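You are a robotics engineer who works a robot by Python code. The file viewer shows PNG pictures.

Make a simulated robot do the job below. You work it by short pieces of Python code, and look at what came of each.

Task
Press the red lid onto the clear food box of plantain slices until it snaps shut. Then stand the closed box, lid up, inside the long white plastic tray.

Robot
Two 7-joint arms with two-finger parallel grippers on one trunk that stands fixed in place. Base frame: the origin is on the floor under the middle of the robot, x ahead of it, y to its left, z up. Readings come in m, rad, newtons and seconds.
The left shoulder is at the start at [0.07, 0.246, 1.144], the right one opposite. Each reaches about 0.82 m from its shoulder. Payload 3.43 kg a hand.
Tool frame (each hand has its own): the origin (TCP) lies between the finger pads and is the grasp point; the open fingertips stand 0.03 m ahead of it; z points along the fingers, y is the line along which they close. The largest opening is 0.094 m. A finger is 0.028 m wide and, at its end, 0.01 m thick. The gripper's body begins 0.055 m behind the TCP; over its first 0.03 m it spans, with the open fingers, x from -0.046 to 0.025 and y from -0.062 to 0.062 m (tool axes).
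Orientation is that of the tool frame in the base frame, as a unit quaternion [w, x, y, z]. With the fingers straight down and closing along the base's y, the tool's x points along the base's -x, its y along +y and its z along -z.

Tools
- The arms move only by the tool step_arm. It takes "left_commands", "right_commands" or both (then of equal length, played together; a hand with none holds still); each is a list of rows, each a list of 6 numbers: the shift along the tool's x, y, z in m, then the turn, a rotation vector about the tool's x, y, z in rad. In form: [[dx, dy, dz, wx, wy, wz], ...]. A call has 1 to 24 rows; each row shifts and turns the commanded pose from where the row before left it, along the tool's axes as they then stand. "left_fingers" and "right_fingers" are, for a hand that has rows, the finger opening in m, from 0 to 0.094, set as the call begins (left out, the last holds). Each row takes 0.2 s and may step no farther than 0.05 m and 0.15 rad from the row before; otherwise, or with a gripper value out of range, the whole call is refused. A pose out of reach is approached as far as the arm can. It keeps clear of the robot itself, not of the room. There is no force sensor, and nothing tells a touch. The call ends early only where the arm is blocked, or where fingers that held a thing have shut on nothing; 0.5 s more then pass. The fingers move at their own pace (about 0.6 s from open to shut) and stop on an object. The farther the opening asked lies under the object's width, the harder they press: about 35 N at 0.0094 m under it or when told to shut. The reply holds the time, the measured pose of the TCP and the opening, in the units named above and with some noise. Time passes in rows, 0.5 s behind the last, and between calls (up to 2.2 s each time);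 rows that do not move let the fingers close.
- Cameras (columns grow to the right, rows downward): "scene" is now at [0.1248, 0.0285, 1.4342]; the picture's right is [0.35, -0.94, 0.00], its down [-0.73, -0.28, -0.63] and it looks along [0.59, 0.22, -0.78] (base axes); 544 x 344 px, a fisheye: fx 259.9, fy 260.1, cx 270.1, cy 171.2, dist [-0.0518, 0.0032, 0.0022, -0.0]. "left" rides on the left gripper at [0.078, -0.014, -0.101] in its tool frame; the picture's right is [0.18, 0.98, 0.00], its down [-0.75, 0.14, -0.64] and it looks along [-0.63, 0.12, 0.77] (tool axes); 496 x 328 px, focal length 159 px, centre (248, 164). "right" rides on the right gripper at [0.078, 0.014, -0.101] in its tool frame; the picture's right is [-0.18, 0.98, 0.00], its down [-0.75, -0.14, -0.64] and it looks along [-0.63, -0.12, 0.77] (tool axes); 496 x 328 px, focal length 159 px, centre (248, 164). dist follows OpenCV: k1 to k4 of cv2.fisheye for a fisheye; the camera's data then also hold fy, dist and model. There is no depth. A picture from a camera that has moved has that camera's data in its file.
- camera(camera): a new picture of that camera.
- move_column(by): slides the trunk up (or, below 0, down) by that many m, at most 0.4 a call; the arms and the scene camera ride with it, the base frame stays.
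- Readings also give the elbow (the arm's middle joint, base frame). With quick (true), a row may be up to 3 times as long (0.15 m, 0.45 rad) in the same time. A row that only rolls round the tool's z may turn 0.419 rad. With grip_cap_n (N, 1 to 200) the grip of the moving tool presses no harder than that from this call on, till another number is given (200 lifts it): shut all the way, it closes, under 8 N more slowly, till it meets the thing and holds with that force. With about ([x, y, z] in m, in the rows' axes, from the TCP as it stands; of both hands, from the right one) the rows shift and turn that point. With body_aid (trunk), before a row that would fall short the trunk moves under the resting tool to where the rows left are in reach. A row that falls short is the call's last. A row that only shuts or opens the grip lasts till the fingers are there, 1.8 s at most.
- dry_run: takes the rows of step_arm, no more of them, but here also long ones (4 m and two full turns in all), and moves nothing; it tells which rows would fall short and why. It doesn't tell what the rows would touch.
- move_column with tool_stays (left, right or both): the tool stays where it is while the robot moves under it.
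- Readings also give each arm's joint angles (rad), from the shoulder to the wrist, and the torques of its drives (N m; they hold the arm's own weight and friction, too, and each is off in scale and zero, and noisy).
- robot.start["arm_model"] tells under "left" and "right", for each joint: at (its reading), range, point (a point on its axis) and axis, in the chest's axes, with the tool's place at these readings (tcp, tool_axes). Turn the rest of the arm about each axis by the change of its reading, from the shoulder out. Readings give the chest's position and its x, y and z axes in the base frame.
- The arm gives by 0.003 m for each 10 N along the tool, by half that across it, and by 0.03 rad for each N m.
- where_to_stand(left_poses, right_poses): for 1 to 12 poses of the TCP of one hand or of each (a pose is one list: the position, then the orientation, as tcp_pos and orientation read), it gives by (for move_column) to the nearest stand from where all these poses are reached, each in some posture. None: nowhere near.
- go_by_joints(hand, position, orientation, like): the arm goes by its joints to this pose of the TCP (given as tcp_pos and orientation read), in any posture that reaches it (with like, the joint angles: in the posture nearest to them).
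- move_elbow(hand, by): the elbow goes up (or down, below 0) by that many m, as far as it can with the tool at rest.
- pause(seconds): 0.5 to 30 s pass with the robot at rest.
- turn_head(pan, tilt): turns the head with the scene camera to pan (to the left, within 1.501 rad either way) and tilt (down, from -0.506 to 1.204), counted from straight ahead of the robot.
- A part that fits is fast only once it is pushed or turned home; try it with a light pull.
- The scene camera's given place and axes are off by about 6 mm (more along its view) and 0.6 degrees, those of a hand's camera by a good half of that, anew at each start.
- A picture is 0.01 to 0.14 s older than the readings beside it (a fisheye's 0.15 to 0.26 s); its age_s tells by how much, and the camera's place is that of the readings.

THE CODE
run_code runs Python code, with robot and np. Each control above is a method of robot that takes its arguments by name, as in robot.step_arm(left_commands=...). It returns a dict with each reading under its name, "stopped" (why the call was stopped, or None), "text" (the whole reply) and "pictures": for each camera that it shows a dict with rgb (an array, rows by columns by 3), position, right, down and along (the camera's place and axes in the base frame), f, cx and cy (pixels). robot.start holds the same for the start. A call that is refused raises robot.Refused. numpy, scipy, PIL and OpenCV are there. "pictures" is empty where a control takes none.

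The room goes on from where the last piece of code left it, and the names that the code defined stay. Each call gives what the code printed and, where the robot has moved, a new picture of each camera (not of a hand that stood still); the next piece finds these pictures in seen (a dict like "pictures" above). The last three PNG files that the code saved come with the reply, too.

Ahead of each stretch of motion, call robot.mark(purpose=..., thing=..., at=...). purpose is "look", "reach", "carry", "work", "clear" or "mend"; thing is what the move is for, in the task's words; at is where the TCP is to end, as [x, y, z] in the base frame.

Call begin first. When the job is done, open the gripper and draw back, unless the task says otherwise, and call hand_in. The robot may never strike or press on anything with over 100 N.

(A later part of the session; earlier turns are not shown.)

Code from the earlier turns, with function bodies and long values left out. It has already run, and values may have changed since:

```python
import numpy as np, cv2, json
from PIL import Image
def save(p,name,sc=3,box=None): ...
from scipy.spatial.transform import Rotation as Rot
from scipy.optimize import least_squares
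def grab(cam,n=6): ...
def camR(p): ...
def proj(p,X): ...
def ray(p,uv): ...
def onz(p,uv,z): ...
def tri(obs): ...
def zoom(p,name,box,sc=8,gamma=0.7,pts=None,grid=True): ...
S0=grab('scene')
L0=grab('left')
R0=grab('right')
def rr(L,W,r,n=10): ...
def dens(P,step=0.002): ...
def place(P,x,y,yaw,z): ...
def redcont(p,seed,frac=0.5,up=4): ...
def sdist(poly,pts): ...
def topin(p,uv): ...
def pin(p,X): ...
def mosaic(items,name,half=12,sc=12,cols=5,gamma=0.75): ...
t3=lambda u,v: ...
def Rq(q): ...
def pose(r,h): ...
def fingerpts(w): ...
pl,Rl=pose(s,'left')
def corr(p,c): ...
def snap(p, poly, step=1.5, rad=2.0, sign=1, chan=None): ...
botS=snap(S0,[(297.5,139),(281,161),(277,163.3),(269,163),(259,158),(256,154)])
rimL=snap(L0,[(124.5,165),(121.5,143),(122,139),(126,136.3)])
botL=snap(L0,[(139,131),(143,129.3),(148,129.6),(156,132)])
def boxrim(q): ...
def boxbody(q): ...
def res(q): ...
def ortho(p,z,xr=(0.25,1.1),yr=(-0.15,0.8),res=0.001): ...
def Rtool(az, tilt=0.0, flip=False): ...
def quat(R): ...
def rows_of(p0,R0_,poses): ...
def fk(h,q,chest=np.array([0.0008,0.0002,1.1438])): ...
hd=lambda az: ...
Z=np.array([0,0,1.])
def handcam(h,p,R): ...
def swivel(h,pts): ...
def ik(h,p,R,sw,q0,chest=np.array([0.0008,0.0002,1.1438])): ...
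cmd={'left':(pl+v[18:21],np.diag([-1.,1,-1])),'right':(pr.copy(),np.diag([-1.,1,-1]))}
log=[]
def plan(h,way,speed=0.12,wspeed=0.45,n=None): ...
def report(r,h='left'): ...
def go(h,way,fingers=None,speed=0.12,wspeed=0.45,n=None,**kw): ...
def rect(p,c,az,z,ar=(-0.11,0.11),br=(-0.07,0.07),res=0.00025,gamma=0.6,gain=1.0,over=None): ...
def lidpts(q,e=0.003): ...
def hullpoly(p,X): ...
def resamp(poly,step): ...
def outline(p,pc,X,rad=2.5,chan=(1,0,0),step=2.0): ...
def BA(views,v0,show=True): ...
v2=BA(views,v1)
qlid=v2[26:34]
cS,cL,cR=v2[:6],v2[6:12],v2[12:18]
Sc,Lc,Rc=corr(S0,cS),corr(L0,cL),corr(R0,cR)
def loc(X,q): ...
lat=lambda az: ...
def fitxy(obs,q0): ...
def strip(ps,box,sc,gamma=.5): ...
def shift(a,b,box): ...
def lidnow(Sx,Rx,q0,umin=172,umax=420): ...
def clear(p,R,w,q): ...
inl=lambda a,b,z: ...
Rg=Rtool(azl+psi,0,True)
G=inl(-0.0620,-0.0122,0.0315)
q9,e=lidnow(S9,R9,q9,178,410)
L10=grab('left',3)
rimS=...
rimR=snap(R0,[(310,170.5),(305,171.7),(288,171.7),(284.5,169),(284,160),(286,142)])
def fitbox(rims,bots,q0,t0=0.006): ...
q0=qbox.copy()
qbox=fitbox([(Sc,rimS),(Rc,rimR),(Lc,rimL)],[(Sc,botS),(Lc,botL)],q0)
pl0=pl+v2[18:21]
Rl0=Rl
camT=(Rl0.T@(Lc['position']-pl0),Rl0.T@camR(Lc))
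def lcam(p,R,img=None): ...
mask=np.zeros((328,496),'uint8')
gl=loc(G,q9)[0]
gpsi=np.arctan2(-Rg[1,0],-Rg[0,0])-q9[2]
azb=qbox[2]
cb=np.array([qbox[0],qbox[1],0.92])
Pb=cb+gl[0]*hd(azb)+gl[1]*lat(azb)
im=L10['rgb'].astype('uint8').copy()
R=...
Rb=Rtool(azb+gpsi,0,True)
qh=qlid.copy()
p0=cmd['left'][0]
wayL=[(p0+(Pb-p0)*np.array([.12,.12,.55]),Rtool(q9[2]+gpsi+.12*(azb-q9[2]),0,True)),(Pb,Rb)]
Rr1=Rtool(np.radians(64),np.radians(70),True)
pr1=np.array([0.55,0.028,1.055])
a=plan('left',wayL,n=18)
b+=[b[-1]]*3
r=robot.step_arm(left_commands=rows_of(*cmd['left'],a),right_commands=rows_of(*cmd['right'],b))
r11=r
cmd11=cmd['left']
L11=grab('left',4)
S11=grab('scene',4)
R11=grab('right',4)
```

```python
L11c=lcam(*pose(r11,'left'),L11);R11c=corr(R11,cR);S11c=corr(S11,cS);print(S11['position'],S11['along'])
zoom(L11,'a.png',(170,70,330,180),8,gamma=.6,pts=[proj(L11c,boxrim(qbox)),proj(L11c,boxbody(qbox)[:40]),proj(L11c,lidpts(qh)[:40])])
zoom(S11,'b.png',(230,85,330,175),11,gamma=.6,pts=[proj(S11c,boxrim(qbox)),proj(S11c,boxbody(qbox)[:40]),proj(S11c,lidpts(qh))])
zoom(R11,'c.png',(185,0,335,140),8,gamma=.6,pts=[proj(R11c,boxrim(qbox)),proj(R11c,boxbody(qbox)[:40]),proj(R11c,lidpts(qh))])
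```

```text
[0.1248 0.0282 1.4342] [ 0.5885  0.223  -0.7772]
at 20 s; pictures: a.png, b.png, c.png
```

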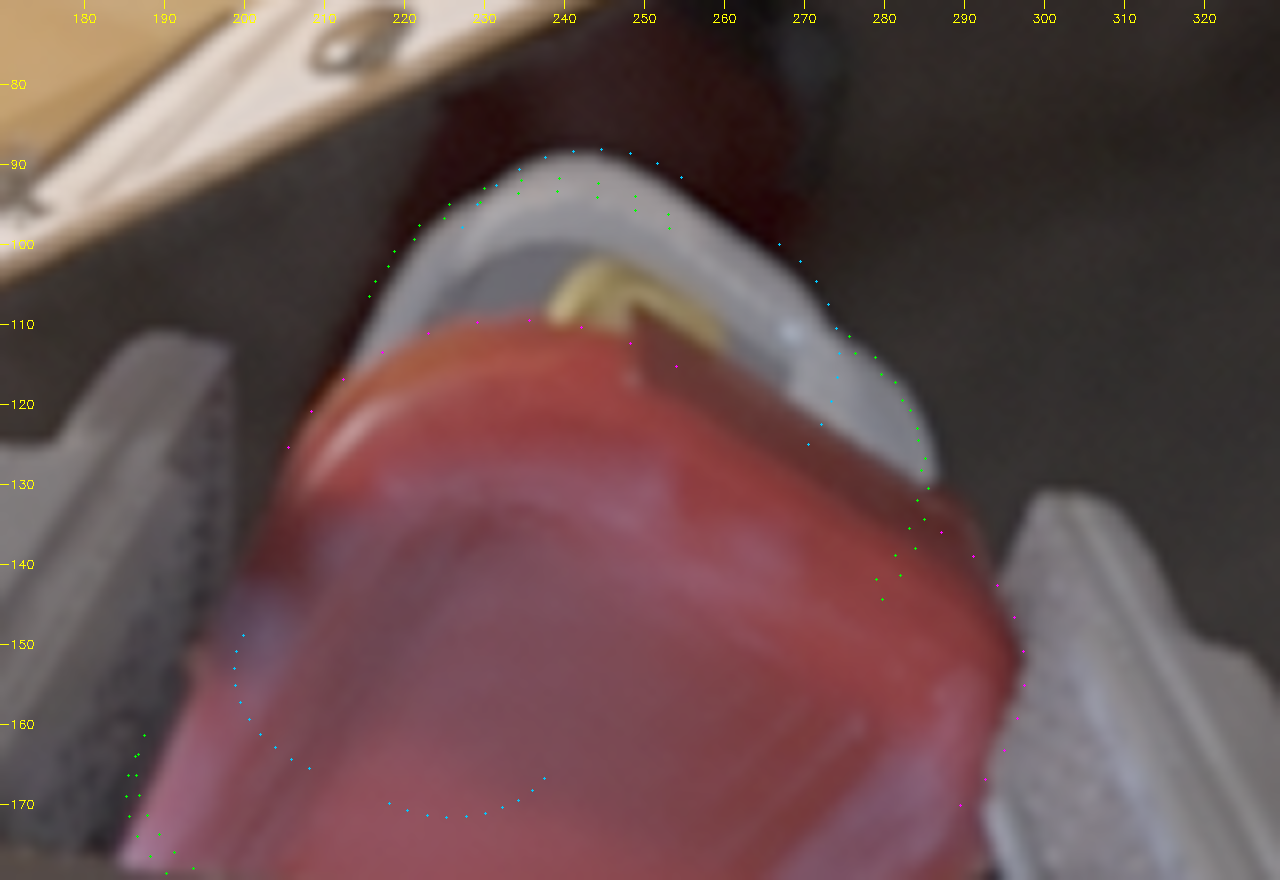

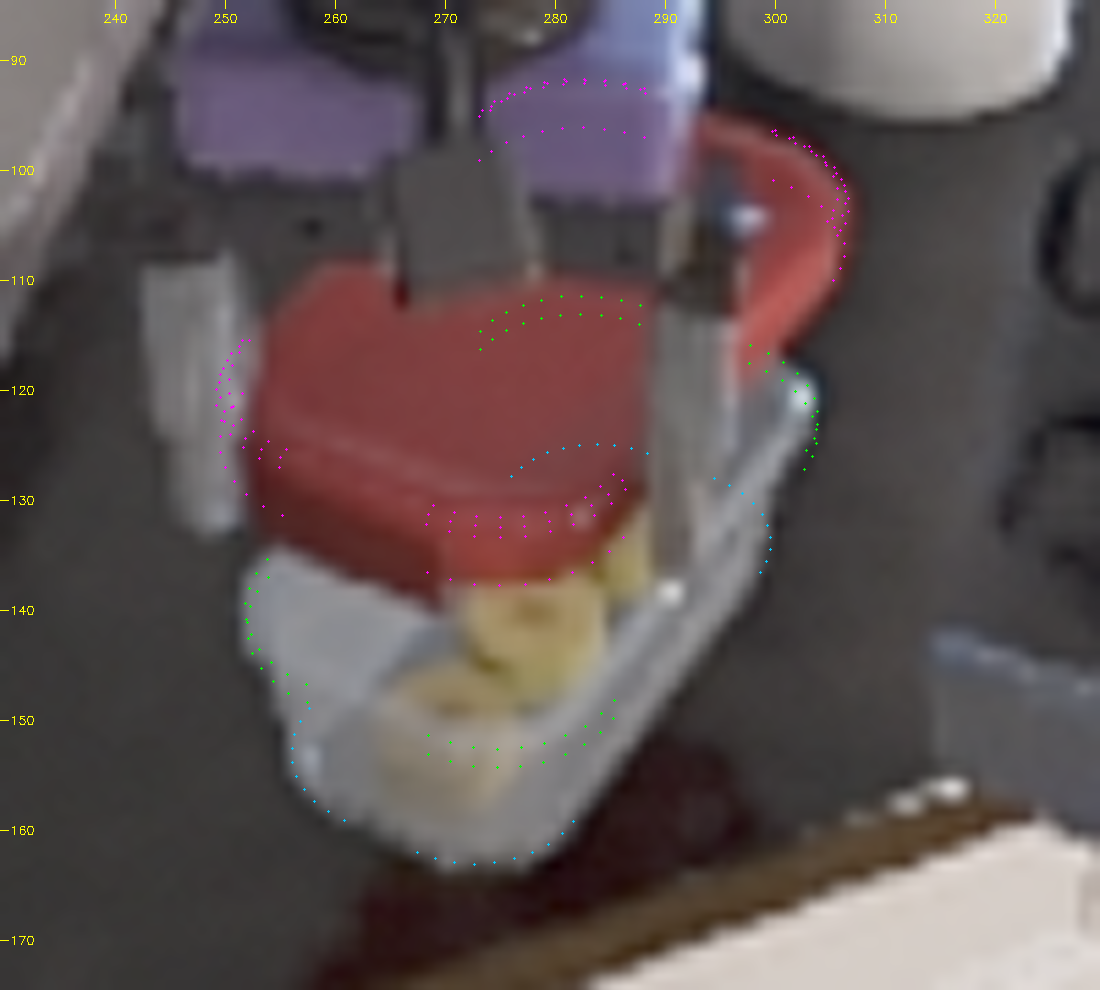

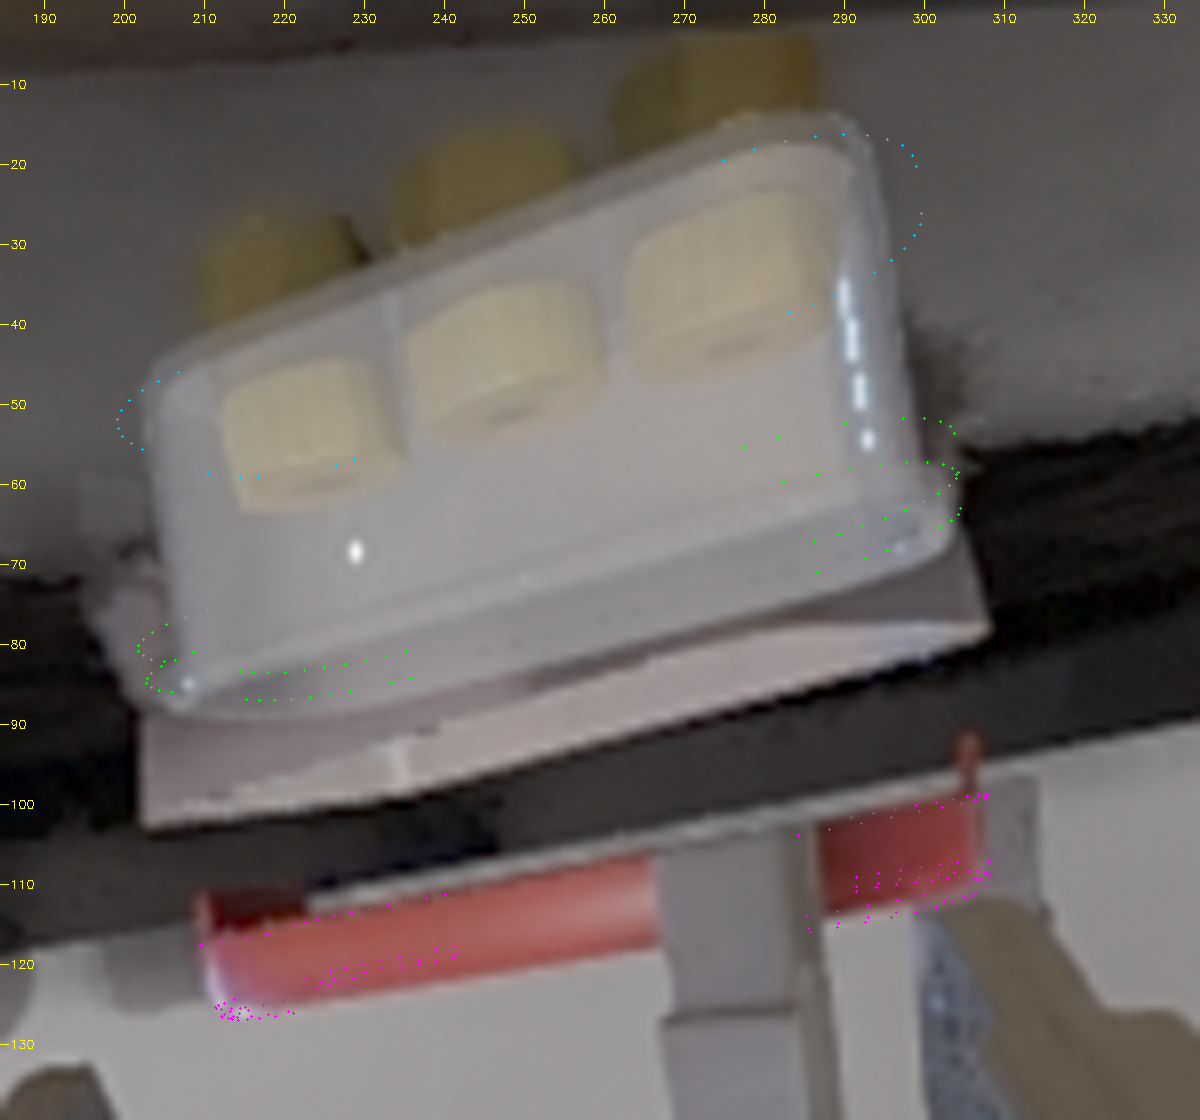

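```python
rimR2=np.vstack([snap(R11,[(303.7,58.5),(304.5,63),(303.5,66.5),(300,69.3),(255,82.7)],rad=1.5),snap(R11,[(250,84.2),(232,88),(215,89.2)],rad=1.5,sign=0)])
botR2=np.vstack([snap(R11,[(206,43.5),(280,14.3)],rad=1.5,chan=(0,0,1)),snap(R11,[(293.7,20),(299,53)],rad=1.5),snap(R11,[(205.5,77),(203,53)],rad=1.5)])
rimL2=np.vstack([snap(L11,[(213.5,113),(219,102),(223,97.5),(228,94.5)],rad=1.5),snap(L11,[(276,111.5),(281,115),(284.5,120),(286.3,127)],rad=1.5)])
botL2=snap(L11,[(233,91),(238,88.7),(243,88.2),(249,89.8),(266,101),(271,106)],rad=1.5)
red=(1,-.5,-.5)
lidR=np.vstack([snap(R11,[(265,118),(216,126)],rad=1.5,chan=(0,-1,0)),snap(R11,[(298,112),(288,113.7)],rad=1.5,chan=(0,-1,0)),snap(R11,[(226,113.3),(264,106.5)],rad=1.2,chan=(0,-1,0)),snap(R11,[(288,102),(303,98.7)],rad=1.2,chan=(0,-1,0))])
lidS=np.vstack([snap(S11,[(294,94.5),(301,96.5),(305.5,100),(307,104),(306,110),(301,116)],rad=1.5,chan=(1,0,0)),snap(S11,[(286,133),(282,136.7),(276,138),(271,137.7)],rad=1.5,chan=(0,-1,0))])
lidL=np.vstack([snap(L11,[(201,138),(207,122),(211,117)],rad=1.5,chan=(1,0,0)),snap(L11,[(215,113.5),(222,110.3),(230,108.7),(237,108.7)],rad=1.5,chan=(0.3,0,-1))])
flapL=snap(L11,[(251,108),(284,128.5)],rad=1.5,chan=(0,-1,0));flapS=snap(S11,[(269,140),(256,134.6)],rad=1.5,chan=(0,-1,0))
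def lid6(P,u): return P@Rot.from_euler('ZYX',[u[3],u[4],u[5]]).as_matrix().T+u[:3]
q_=qlid.copy();q_[:4]=0;LP=lidpts(q_)
def flap(sg,fa,fz):return np.array([(sg*a,b,z) for a in(fa,fa-.003) for b in(-.0249,.0249) for z in(fz,0.008)])
def res(w,show=False):
    q=w[:12];u=w[12:18];fa,fz=w[18:20];ex=w[20:].reshape(-1,6)
    Sx,Rx,Lx,R0x,L0x=[corr(p,e) for p,e in zip((Sc,R11c,L11c,Rc,Lc),ex)];S1x=corr(S11c,ex[0])
    X=boxrim(q);B=boxbody(q);Ld=lid6(LP,u);Fn=lid6(flap(-1,fa,fz),u);Ff=lid6(flap(1,fa,fz),u)
    out=[(ex/np.array([[.002]*3+[.003]*3,[.002]*3+[.004]*3,[.001]*3+[.002]*3,[.001]*3+[.003]*3,[.001]*3+[.003]*3])).ravel(),[(q[8]-.920)/.001,(q[7]-.005)/.001,(fa-.0868)/.0007,(fz+.005)/.001]]
    for nm,p,Y,c in(('rimS',Sx,X,rimS),('rimR',R0x,X,rimR),('rimL',L0x,X,rimL),('botS',Sx,B,botS),('botL',L0x,B,botL),('rimR2',Rx,X,rimR2),('botR2',Rx,B,botR2),('rimL2',Lx,X,rimL2),('botL2',Lx,B,botL2),('lidR',Rx,Ld,lidR),('lidS',S1x,Ld,lidS),('lidL',Lx,Ld,lidL),('flapL',Lx,Fn,flapL),('flapS',S1x,Fn,flapS)):
        e=sdist(pin(p,Y),topin(p,c));out.append(np.arcsinh(e/.6)*.6/.3/np.sqrt(max(1,len(e)/8)))
        if show:print(nm,round(e.mean(),2),round(e.std(),2),end='; ')
    e=[sdist(pin(Rx,Fn),topin(Rx,[(307.2,93)]))[0],sdist(pin(Rx,Ff),topin(Rx,[(208.3,113)]))[0]];out.append(np.array(e)/.4)
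    if show:print(e);return Sx,S1x,Rx,Lx,X,B,Ld,Fn,Ff
    return np.concatenate(out)
f=least_squares(res,np.r_[qbox,qh[0],qh[1],qh[3],qh[2],0,0,.0868,-.005,np.zeros(30)],x_scale=.01);w11=f.x
Sx,S1x,Rx,Lx,X,B,Ld,Fn,Ff=res(w11,True);C=np.linalg.inv(f.jac.T@f.jac)
print('box',w11[:12]);print('lid',w11[12:20]);print(w11[20:].reshape(-1,6))
D=np.zeros((3,len(w11)));D[0,[12,0]]=1,-1;D[1,[13,1]]=1,-1;D[2,[15,2]]=1,-1
print('lid-box',D@w11,np.sqrt(np.diag(D@C@D.T)),loc(w11[12:15],w11[:12]))
zoom(L11,'a.png',(170,70,330,180),8,gamma=.6,pts=[np.vstack([rimL2,botL2,lidL,flapL]),proj(Lx,np.vstack([X,B[:40]])),proj(Lx,np.vstack([Ld[:40],Fn]))])
zoom(R11,'c.png',(185,0,335,140),8,gamma=.8,pts=[np.vstack([rimR2,botR2,lidR]),proj(Rx,np.vstack([X,B[:40]])),proj(Rx,np.vstack([Ld,Fn,Ff]))])
```

```text
rimS 0.04 0.22; rimR 0.15 0.65; rimL -0.05 0.19; botS -0.14 0.21; botL 0.08 0.24; rimR2 -0.01 0.17; botR2 -0.01 0.25; rimL2 0.01 0.11; botL2 0.03 0.08; lidR -0.01 0.18; lidS -0.08 0.28; lidL 0.0 0.35; flapL -0.07 0.07; flapS 0.19 0.15; [np.float64(0.005261281123452477), np.float64(-0.02760067407899669)]
box [ 0.616   0.1953 -0.1776  0.9768  0.1601  0.0896  0.0265  0.0053  0.9184  0.1428  0.0725  0.0221]
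lid [ 0.6195  0.1962  1.0233 -0.1783 -0.0025  0.003   0.0858 -0.0069]
[[ 0.0012 -0.0015 -0.0001 -0.0001 -0.0006  0.0008]
 [ 0.0026  0.0008  0.0016 -0.0008  0.0013  0.0018]
 [-0.0001 -0.0003 -0.0003 -0.0003 -0.0008 -0.0003]
 [ 0.0007  0.0001 -0.0001 -0.0001  0.002   0.001 ]
 [-0.0008  0.0005 -0.0005 -0.0017 -0.0034 -0.0016]]
lid-box [ 0.0035  0.0009 -0.0007] [0.0006 0.0004 0.0079] [[0.0033 0.0015 1.0233]]
at 20 s; pictures: a.png, c.png
```

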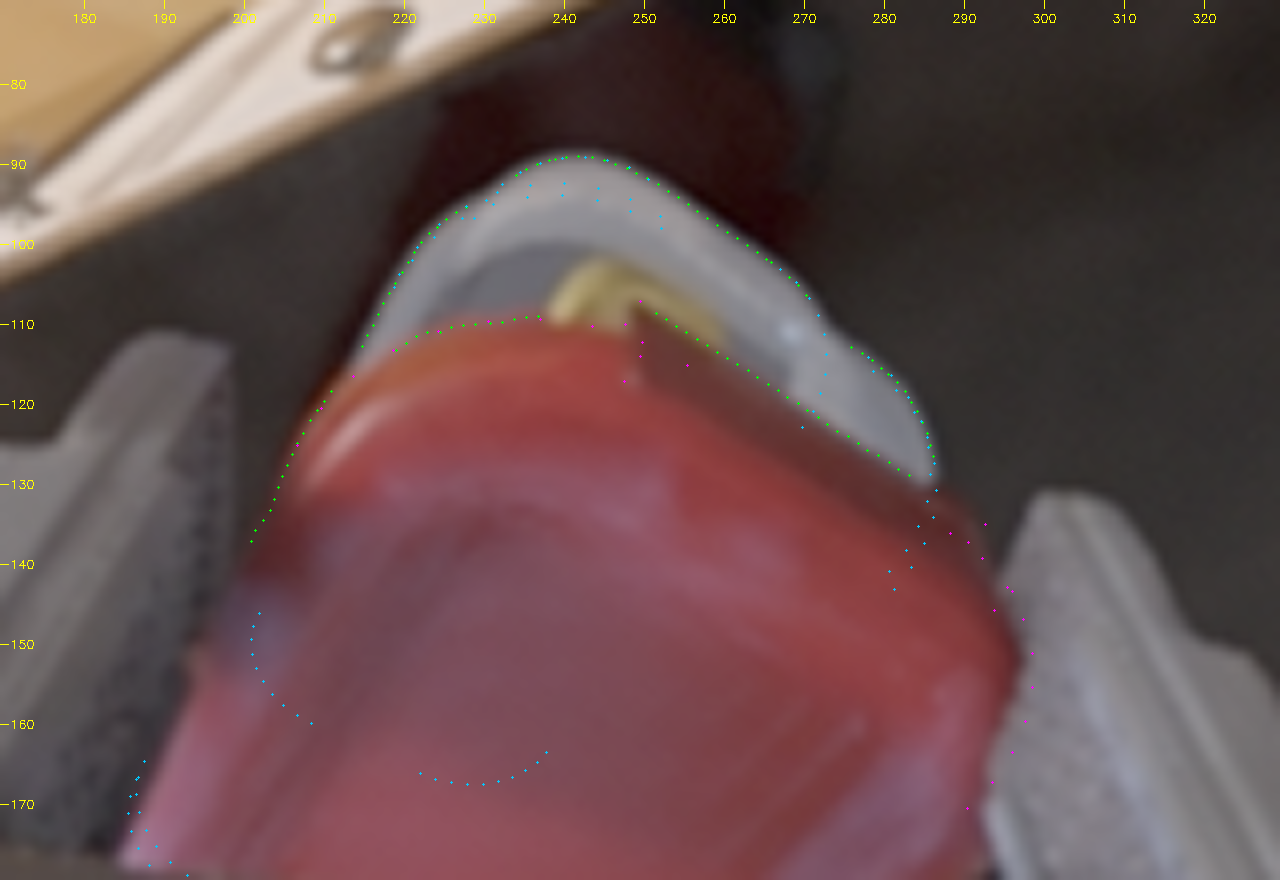

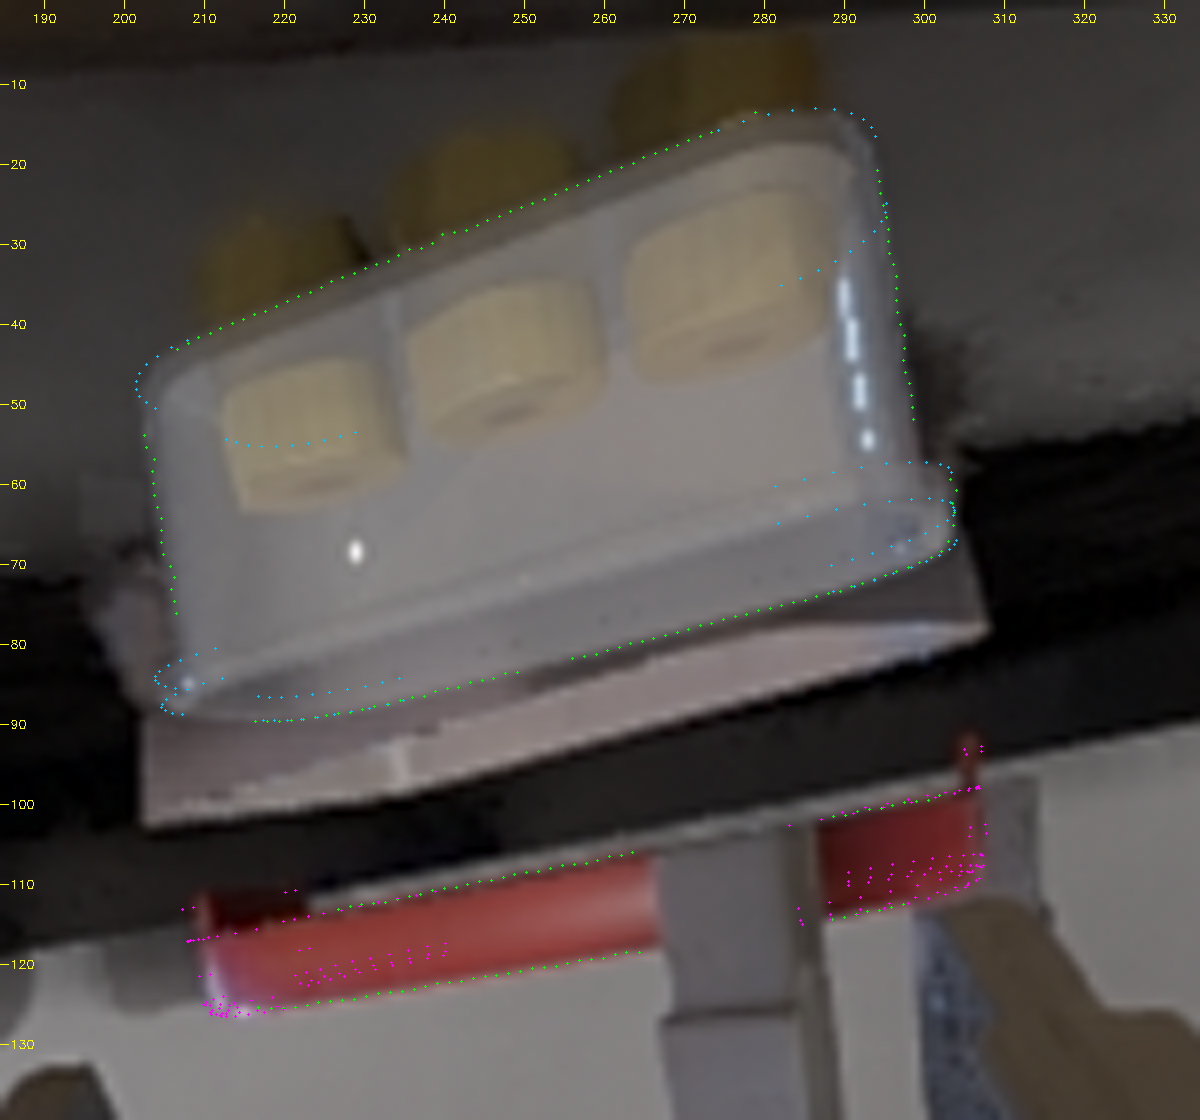

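```python
qbox=w11[:12].copy();azb=qbox[2];cb=np.array([qbox[0],qbox[1],0.919])
P=cmd['left'][0]+np.array([-0.0035,-0.0009,-0.036])
r=go('left',[(P,Rb)],speed=0.04)
L12=grab('left',4);S12=grab('scene',4);R12=grab('right',4);r12=r
def withimg(c,img): q=dict(c);q['rgb']=img['rgb'];return q
u=w11[12:18].copy();u[:3]+=P-cmd11[0]
def showlid(u,Li,Si,Ri,Lcam,q=None):
    q=qbox if q is None else q
    Ld=np.vstack([lid6(LP,u),lid6(flap(-1,.0858,-.0069),u),lid6(flap(1,.0858,-.0069),u)]);Bx=np.vstack([boxrim(q),boxbody(q)[:40]])
    zoom(Li,'a.png',(170,70,330,190),7,gamma=.6,pts=[proj(Lcam,Bx),proj(Lcam,Ld)])
    zoom(Si,'b.png',(230,85,330,175),10,gamma=.6,pts=[proj(S1x,Bx),proj(S1x,Ld)])
    zoom(Ri,'c.png',(185,0,335,125),8,gamma=.7,pts=[proj(Rx,Bx),proj(Rx,Ld)])
Lcam=dict(Lx);Lcam['position']=Lx['position']+P-cmd11[0]
showlid(u,L12,S12,R12,Lcam)
```

```text
t 21.7 stop None pos [0.5527 0.1962 1.0144] err mm [0.6 1.1 0.4] rot err [0.002  0.0002 0.0025] w 0.0909
 q [2.543, -0.173, -0.014, 1.548, 0.496, -1.171, 0.525] tau [15.85, 2.25, -1.18, -6.35, -0.06, 0.09, -0.01] elbow [0.2519, 0.1978, 1.3634] chest [0.001, -0.0001, 1.1436]
at 22 s; pictures: scene, left, a.png, b.png, c.png
```

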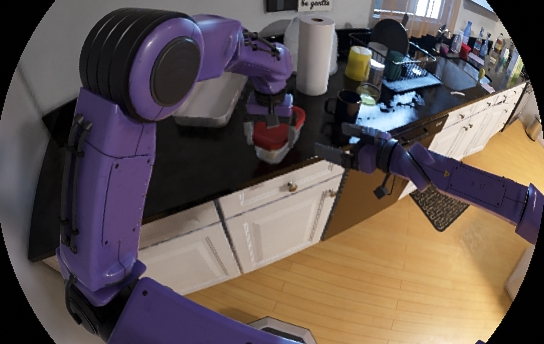

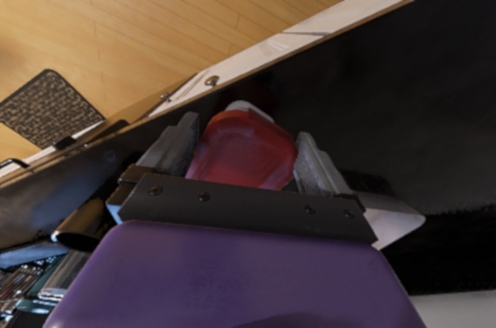

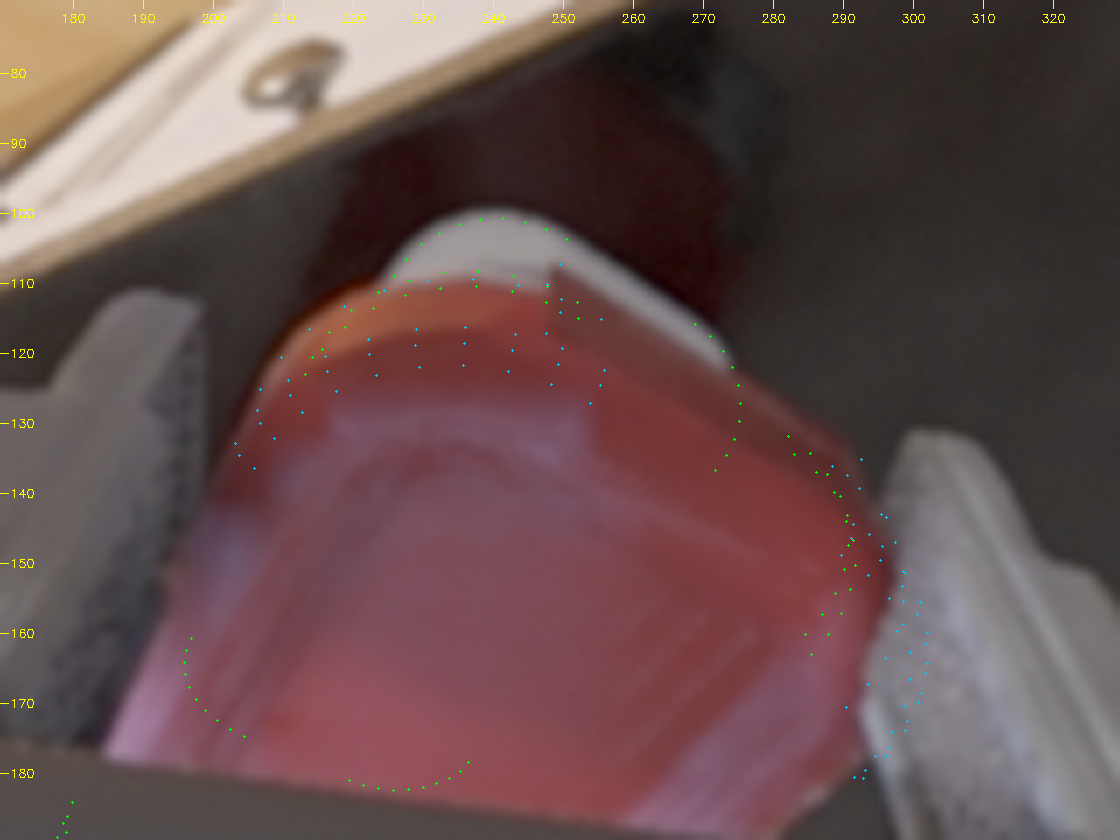

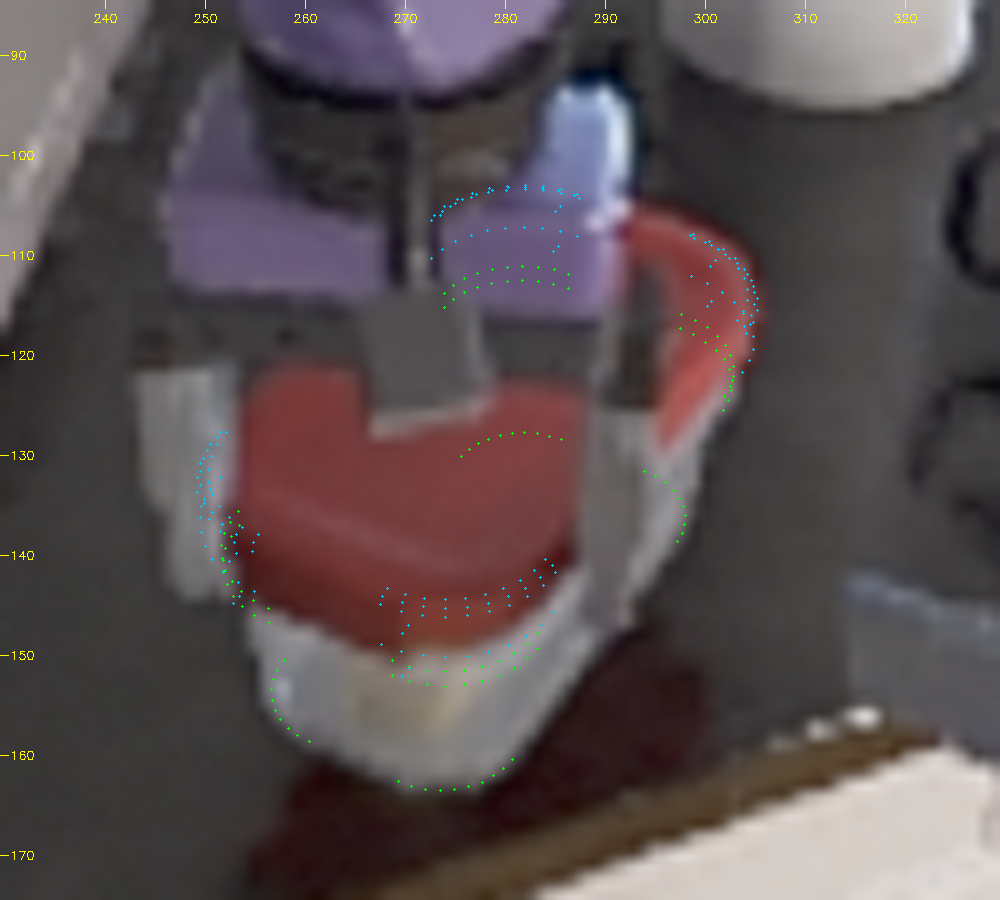

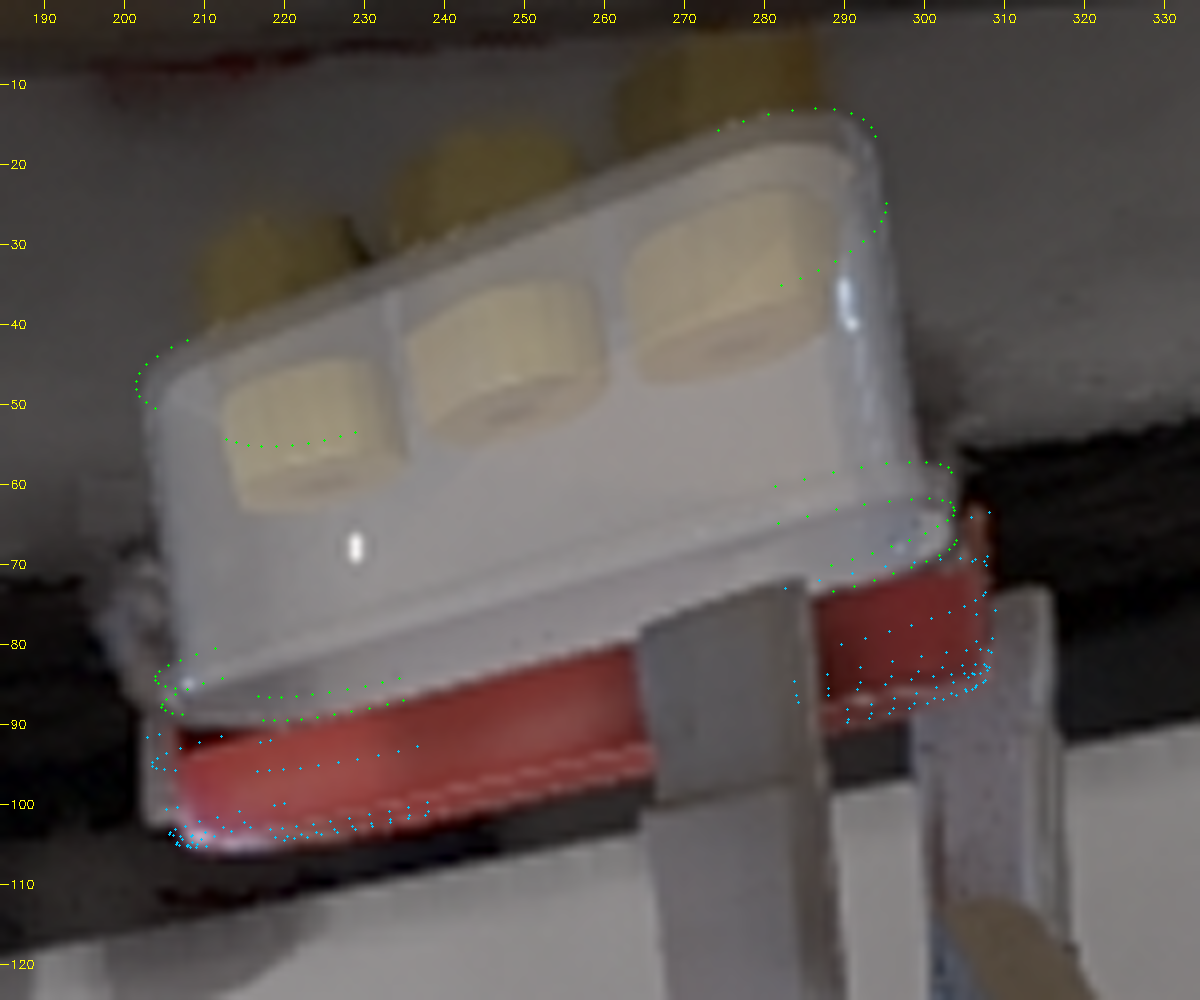

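```python
Rb2=Rot.from_rotvec([0,0,-0.003]).as_matrix()@Rb
P=cmd['left'][0]+np.array([-0.0005,-0.0007,-0.017])
r=go('left',[(P,Rb2)],speed=0.018)
L13=grab('left',4);S13=grab('scene',4);R13=grab('right',4);r13=r
u=np.r_[qbox[0],qbox[1],w11[14]+P[2]-cmd11[0][2],qbox[2],0,0];print(u)
Lcam=dict(Lx);Lcam['position']=Lx['position']+u[:3]-w11[12:15]
showlid(u,L13,S13,R13,Lcam)
```

```text
t 23.3 stop None pos [0.5509 0.1939 0.9996] err mm [-0.7 -0.5  2.6] rot err [ 0.0064 -0.0033  0.0035] w 0.0906
 q [2.522, -0.18, -0.014, 1.566, 0.483, -1.117, 0.508] tau [14.89, 2.54, -0.91, -6.01, -0.01, 0.23, -0.1] elbow [0.2609, 0.1932, 1.3592] chest [-0.0011, -0.0007, 1.144]
[ 0.616   0.1953  0.9703 -0.1776  0.      0.    ]
at 23 s; pictures: scene, left, a.png, b.png, c.png
```

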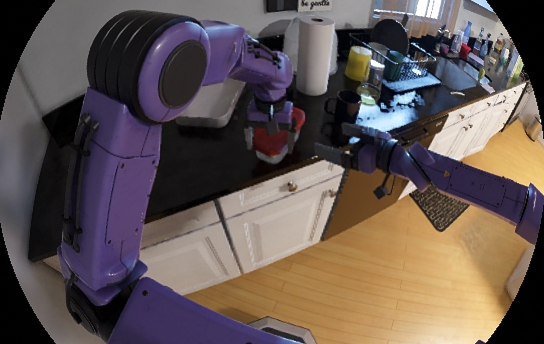

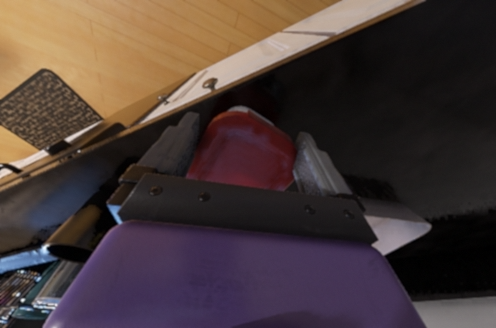

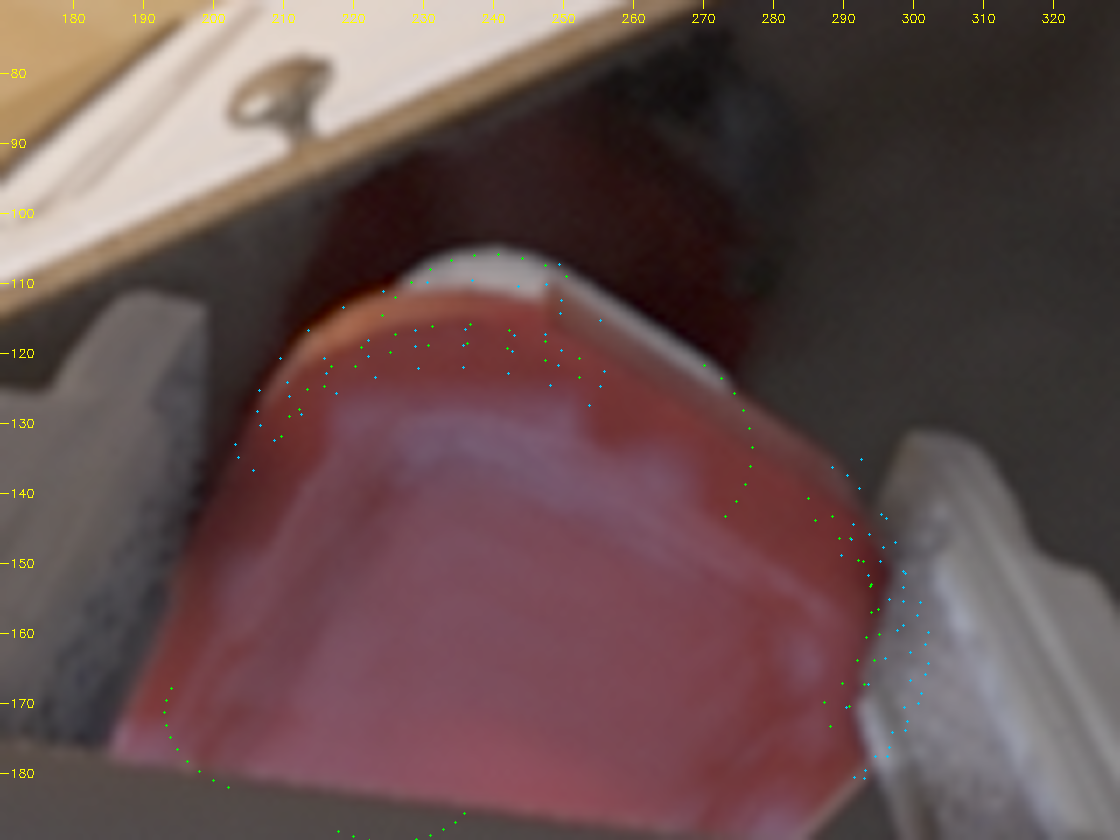

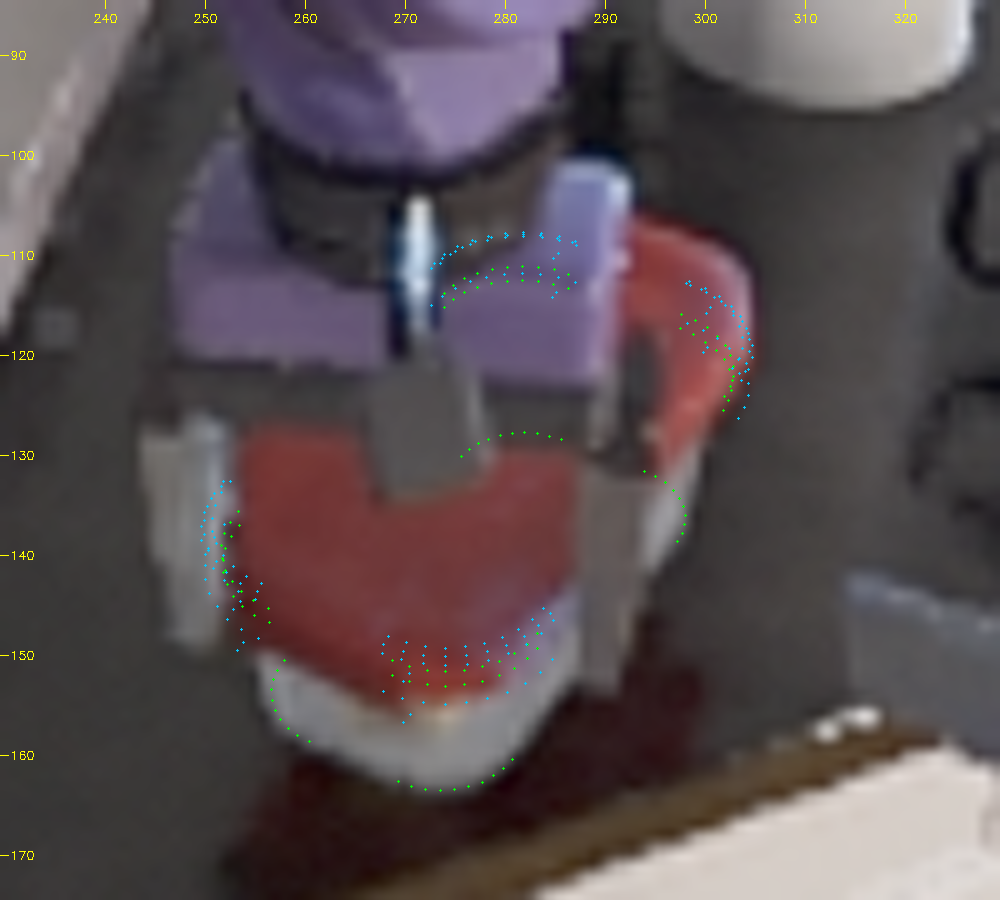

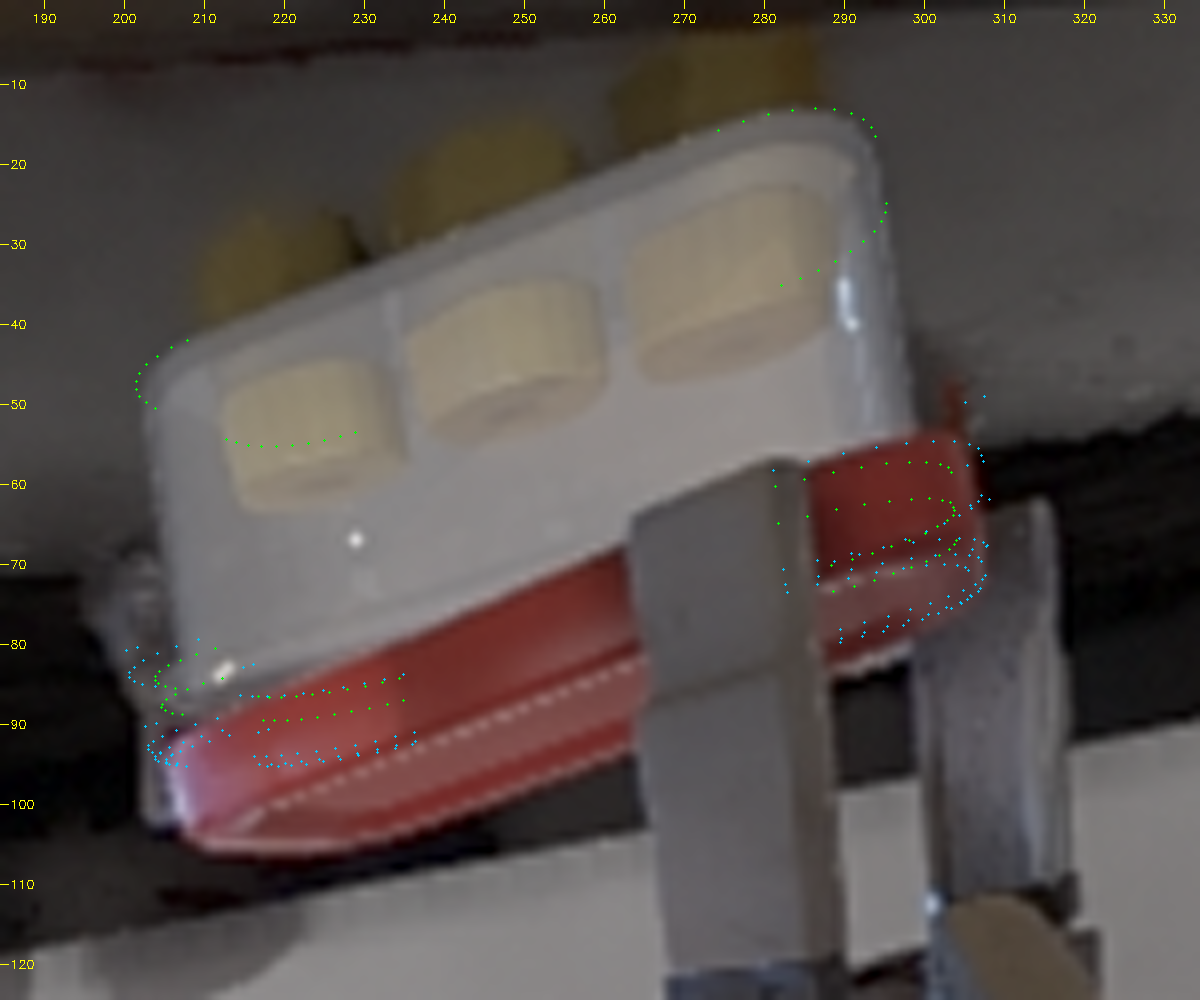

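```python
R13=grab('right',10)
def strip2(ps,box,sc,gain=1.6,gamma=.8):
    x0,y0,x1,y1=box
    return np.hstack([cv2.resize((np.clip(np.asarray(p['rgb'],float)*gain/255,0,1)**gamma*255)[y0:y1,x0:x1].astype('uint8'),None,fx=sc,fy=sc,interpolation=cv2.INTER_CUBIC) for p in ps])
Image.fromarray(strip2([R11,R12,R13],(195,72,230,130),14)).save('a.png')
Image.fromarray(strip2([R11,R12,R13],(285,40,320,115),14)).save('b.png')
print(shift(R12,R13,(100,70,170,130)),shift(R12,R13,(200,10,295,50)),shift(S12,S13,(280,170,340,240)),shift(S12,S13,(295,5,400,90)))
print(r13['text'])
```

```text
[-0.3082 -0.3346] [-0.187  -0.8863] [-0.0257 -0.0237] [-0.0699  0.1247]
time: 23.3
left_tcp_pos: [0.5509, 0.1939, 0.9996]
left_orientation: [0.002, -0.107, 0.994, 0.003]
left_width: 0.0906
left_joint angles: [2.522, -0.18, -0.014, 1.566, 0.483, -1.117, 0.508]
left_joint torques: [14.89, 2.54, -0.91, -6.01, -0.01, 0.23, -0.1]
left_elbow: [0.2609, 0.1932, 1.3592]
right_tcp_pos: [0.5483, 0.0266, 1.0554]
right_orientation: [0.486, -0.434, 0.694, 0.307]
right_width: 0.0942
right_joint angles: [2.023, 0.634, 0.986, 1.88, 1.107, -0.056, -2.384]
right_joint torques: [10.38, -0.42, 8.27, -3.38, -0.05, -0.52, -0.02]
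right_elbow: [0.2977, -0.4018, 1.2371]
left joints allow a turn about the tool's z of: [4.538, -0.524]
trunk travel left (down, up): [-0.724, 0.116]
chest position: [-0.0011, -0.0007, 1.144]
chest axes: [[1.0, 0.0001, 0.0005], [-0.0001, 1.0, 0.0002], [-0.0005, -0.0002, 1.0]]
head pan, tilt: [0.361, 0.89]
at 23 s; pictures: a.png, b.png
```

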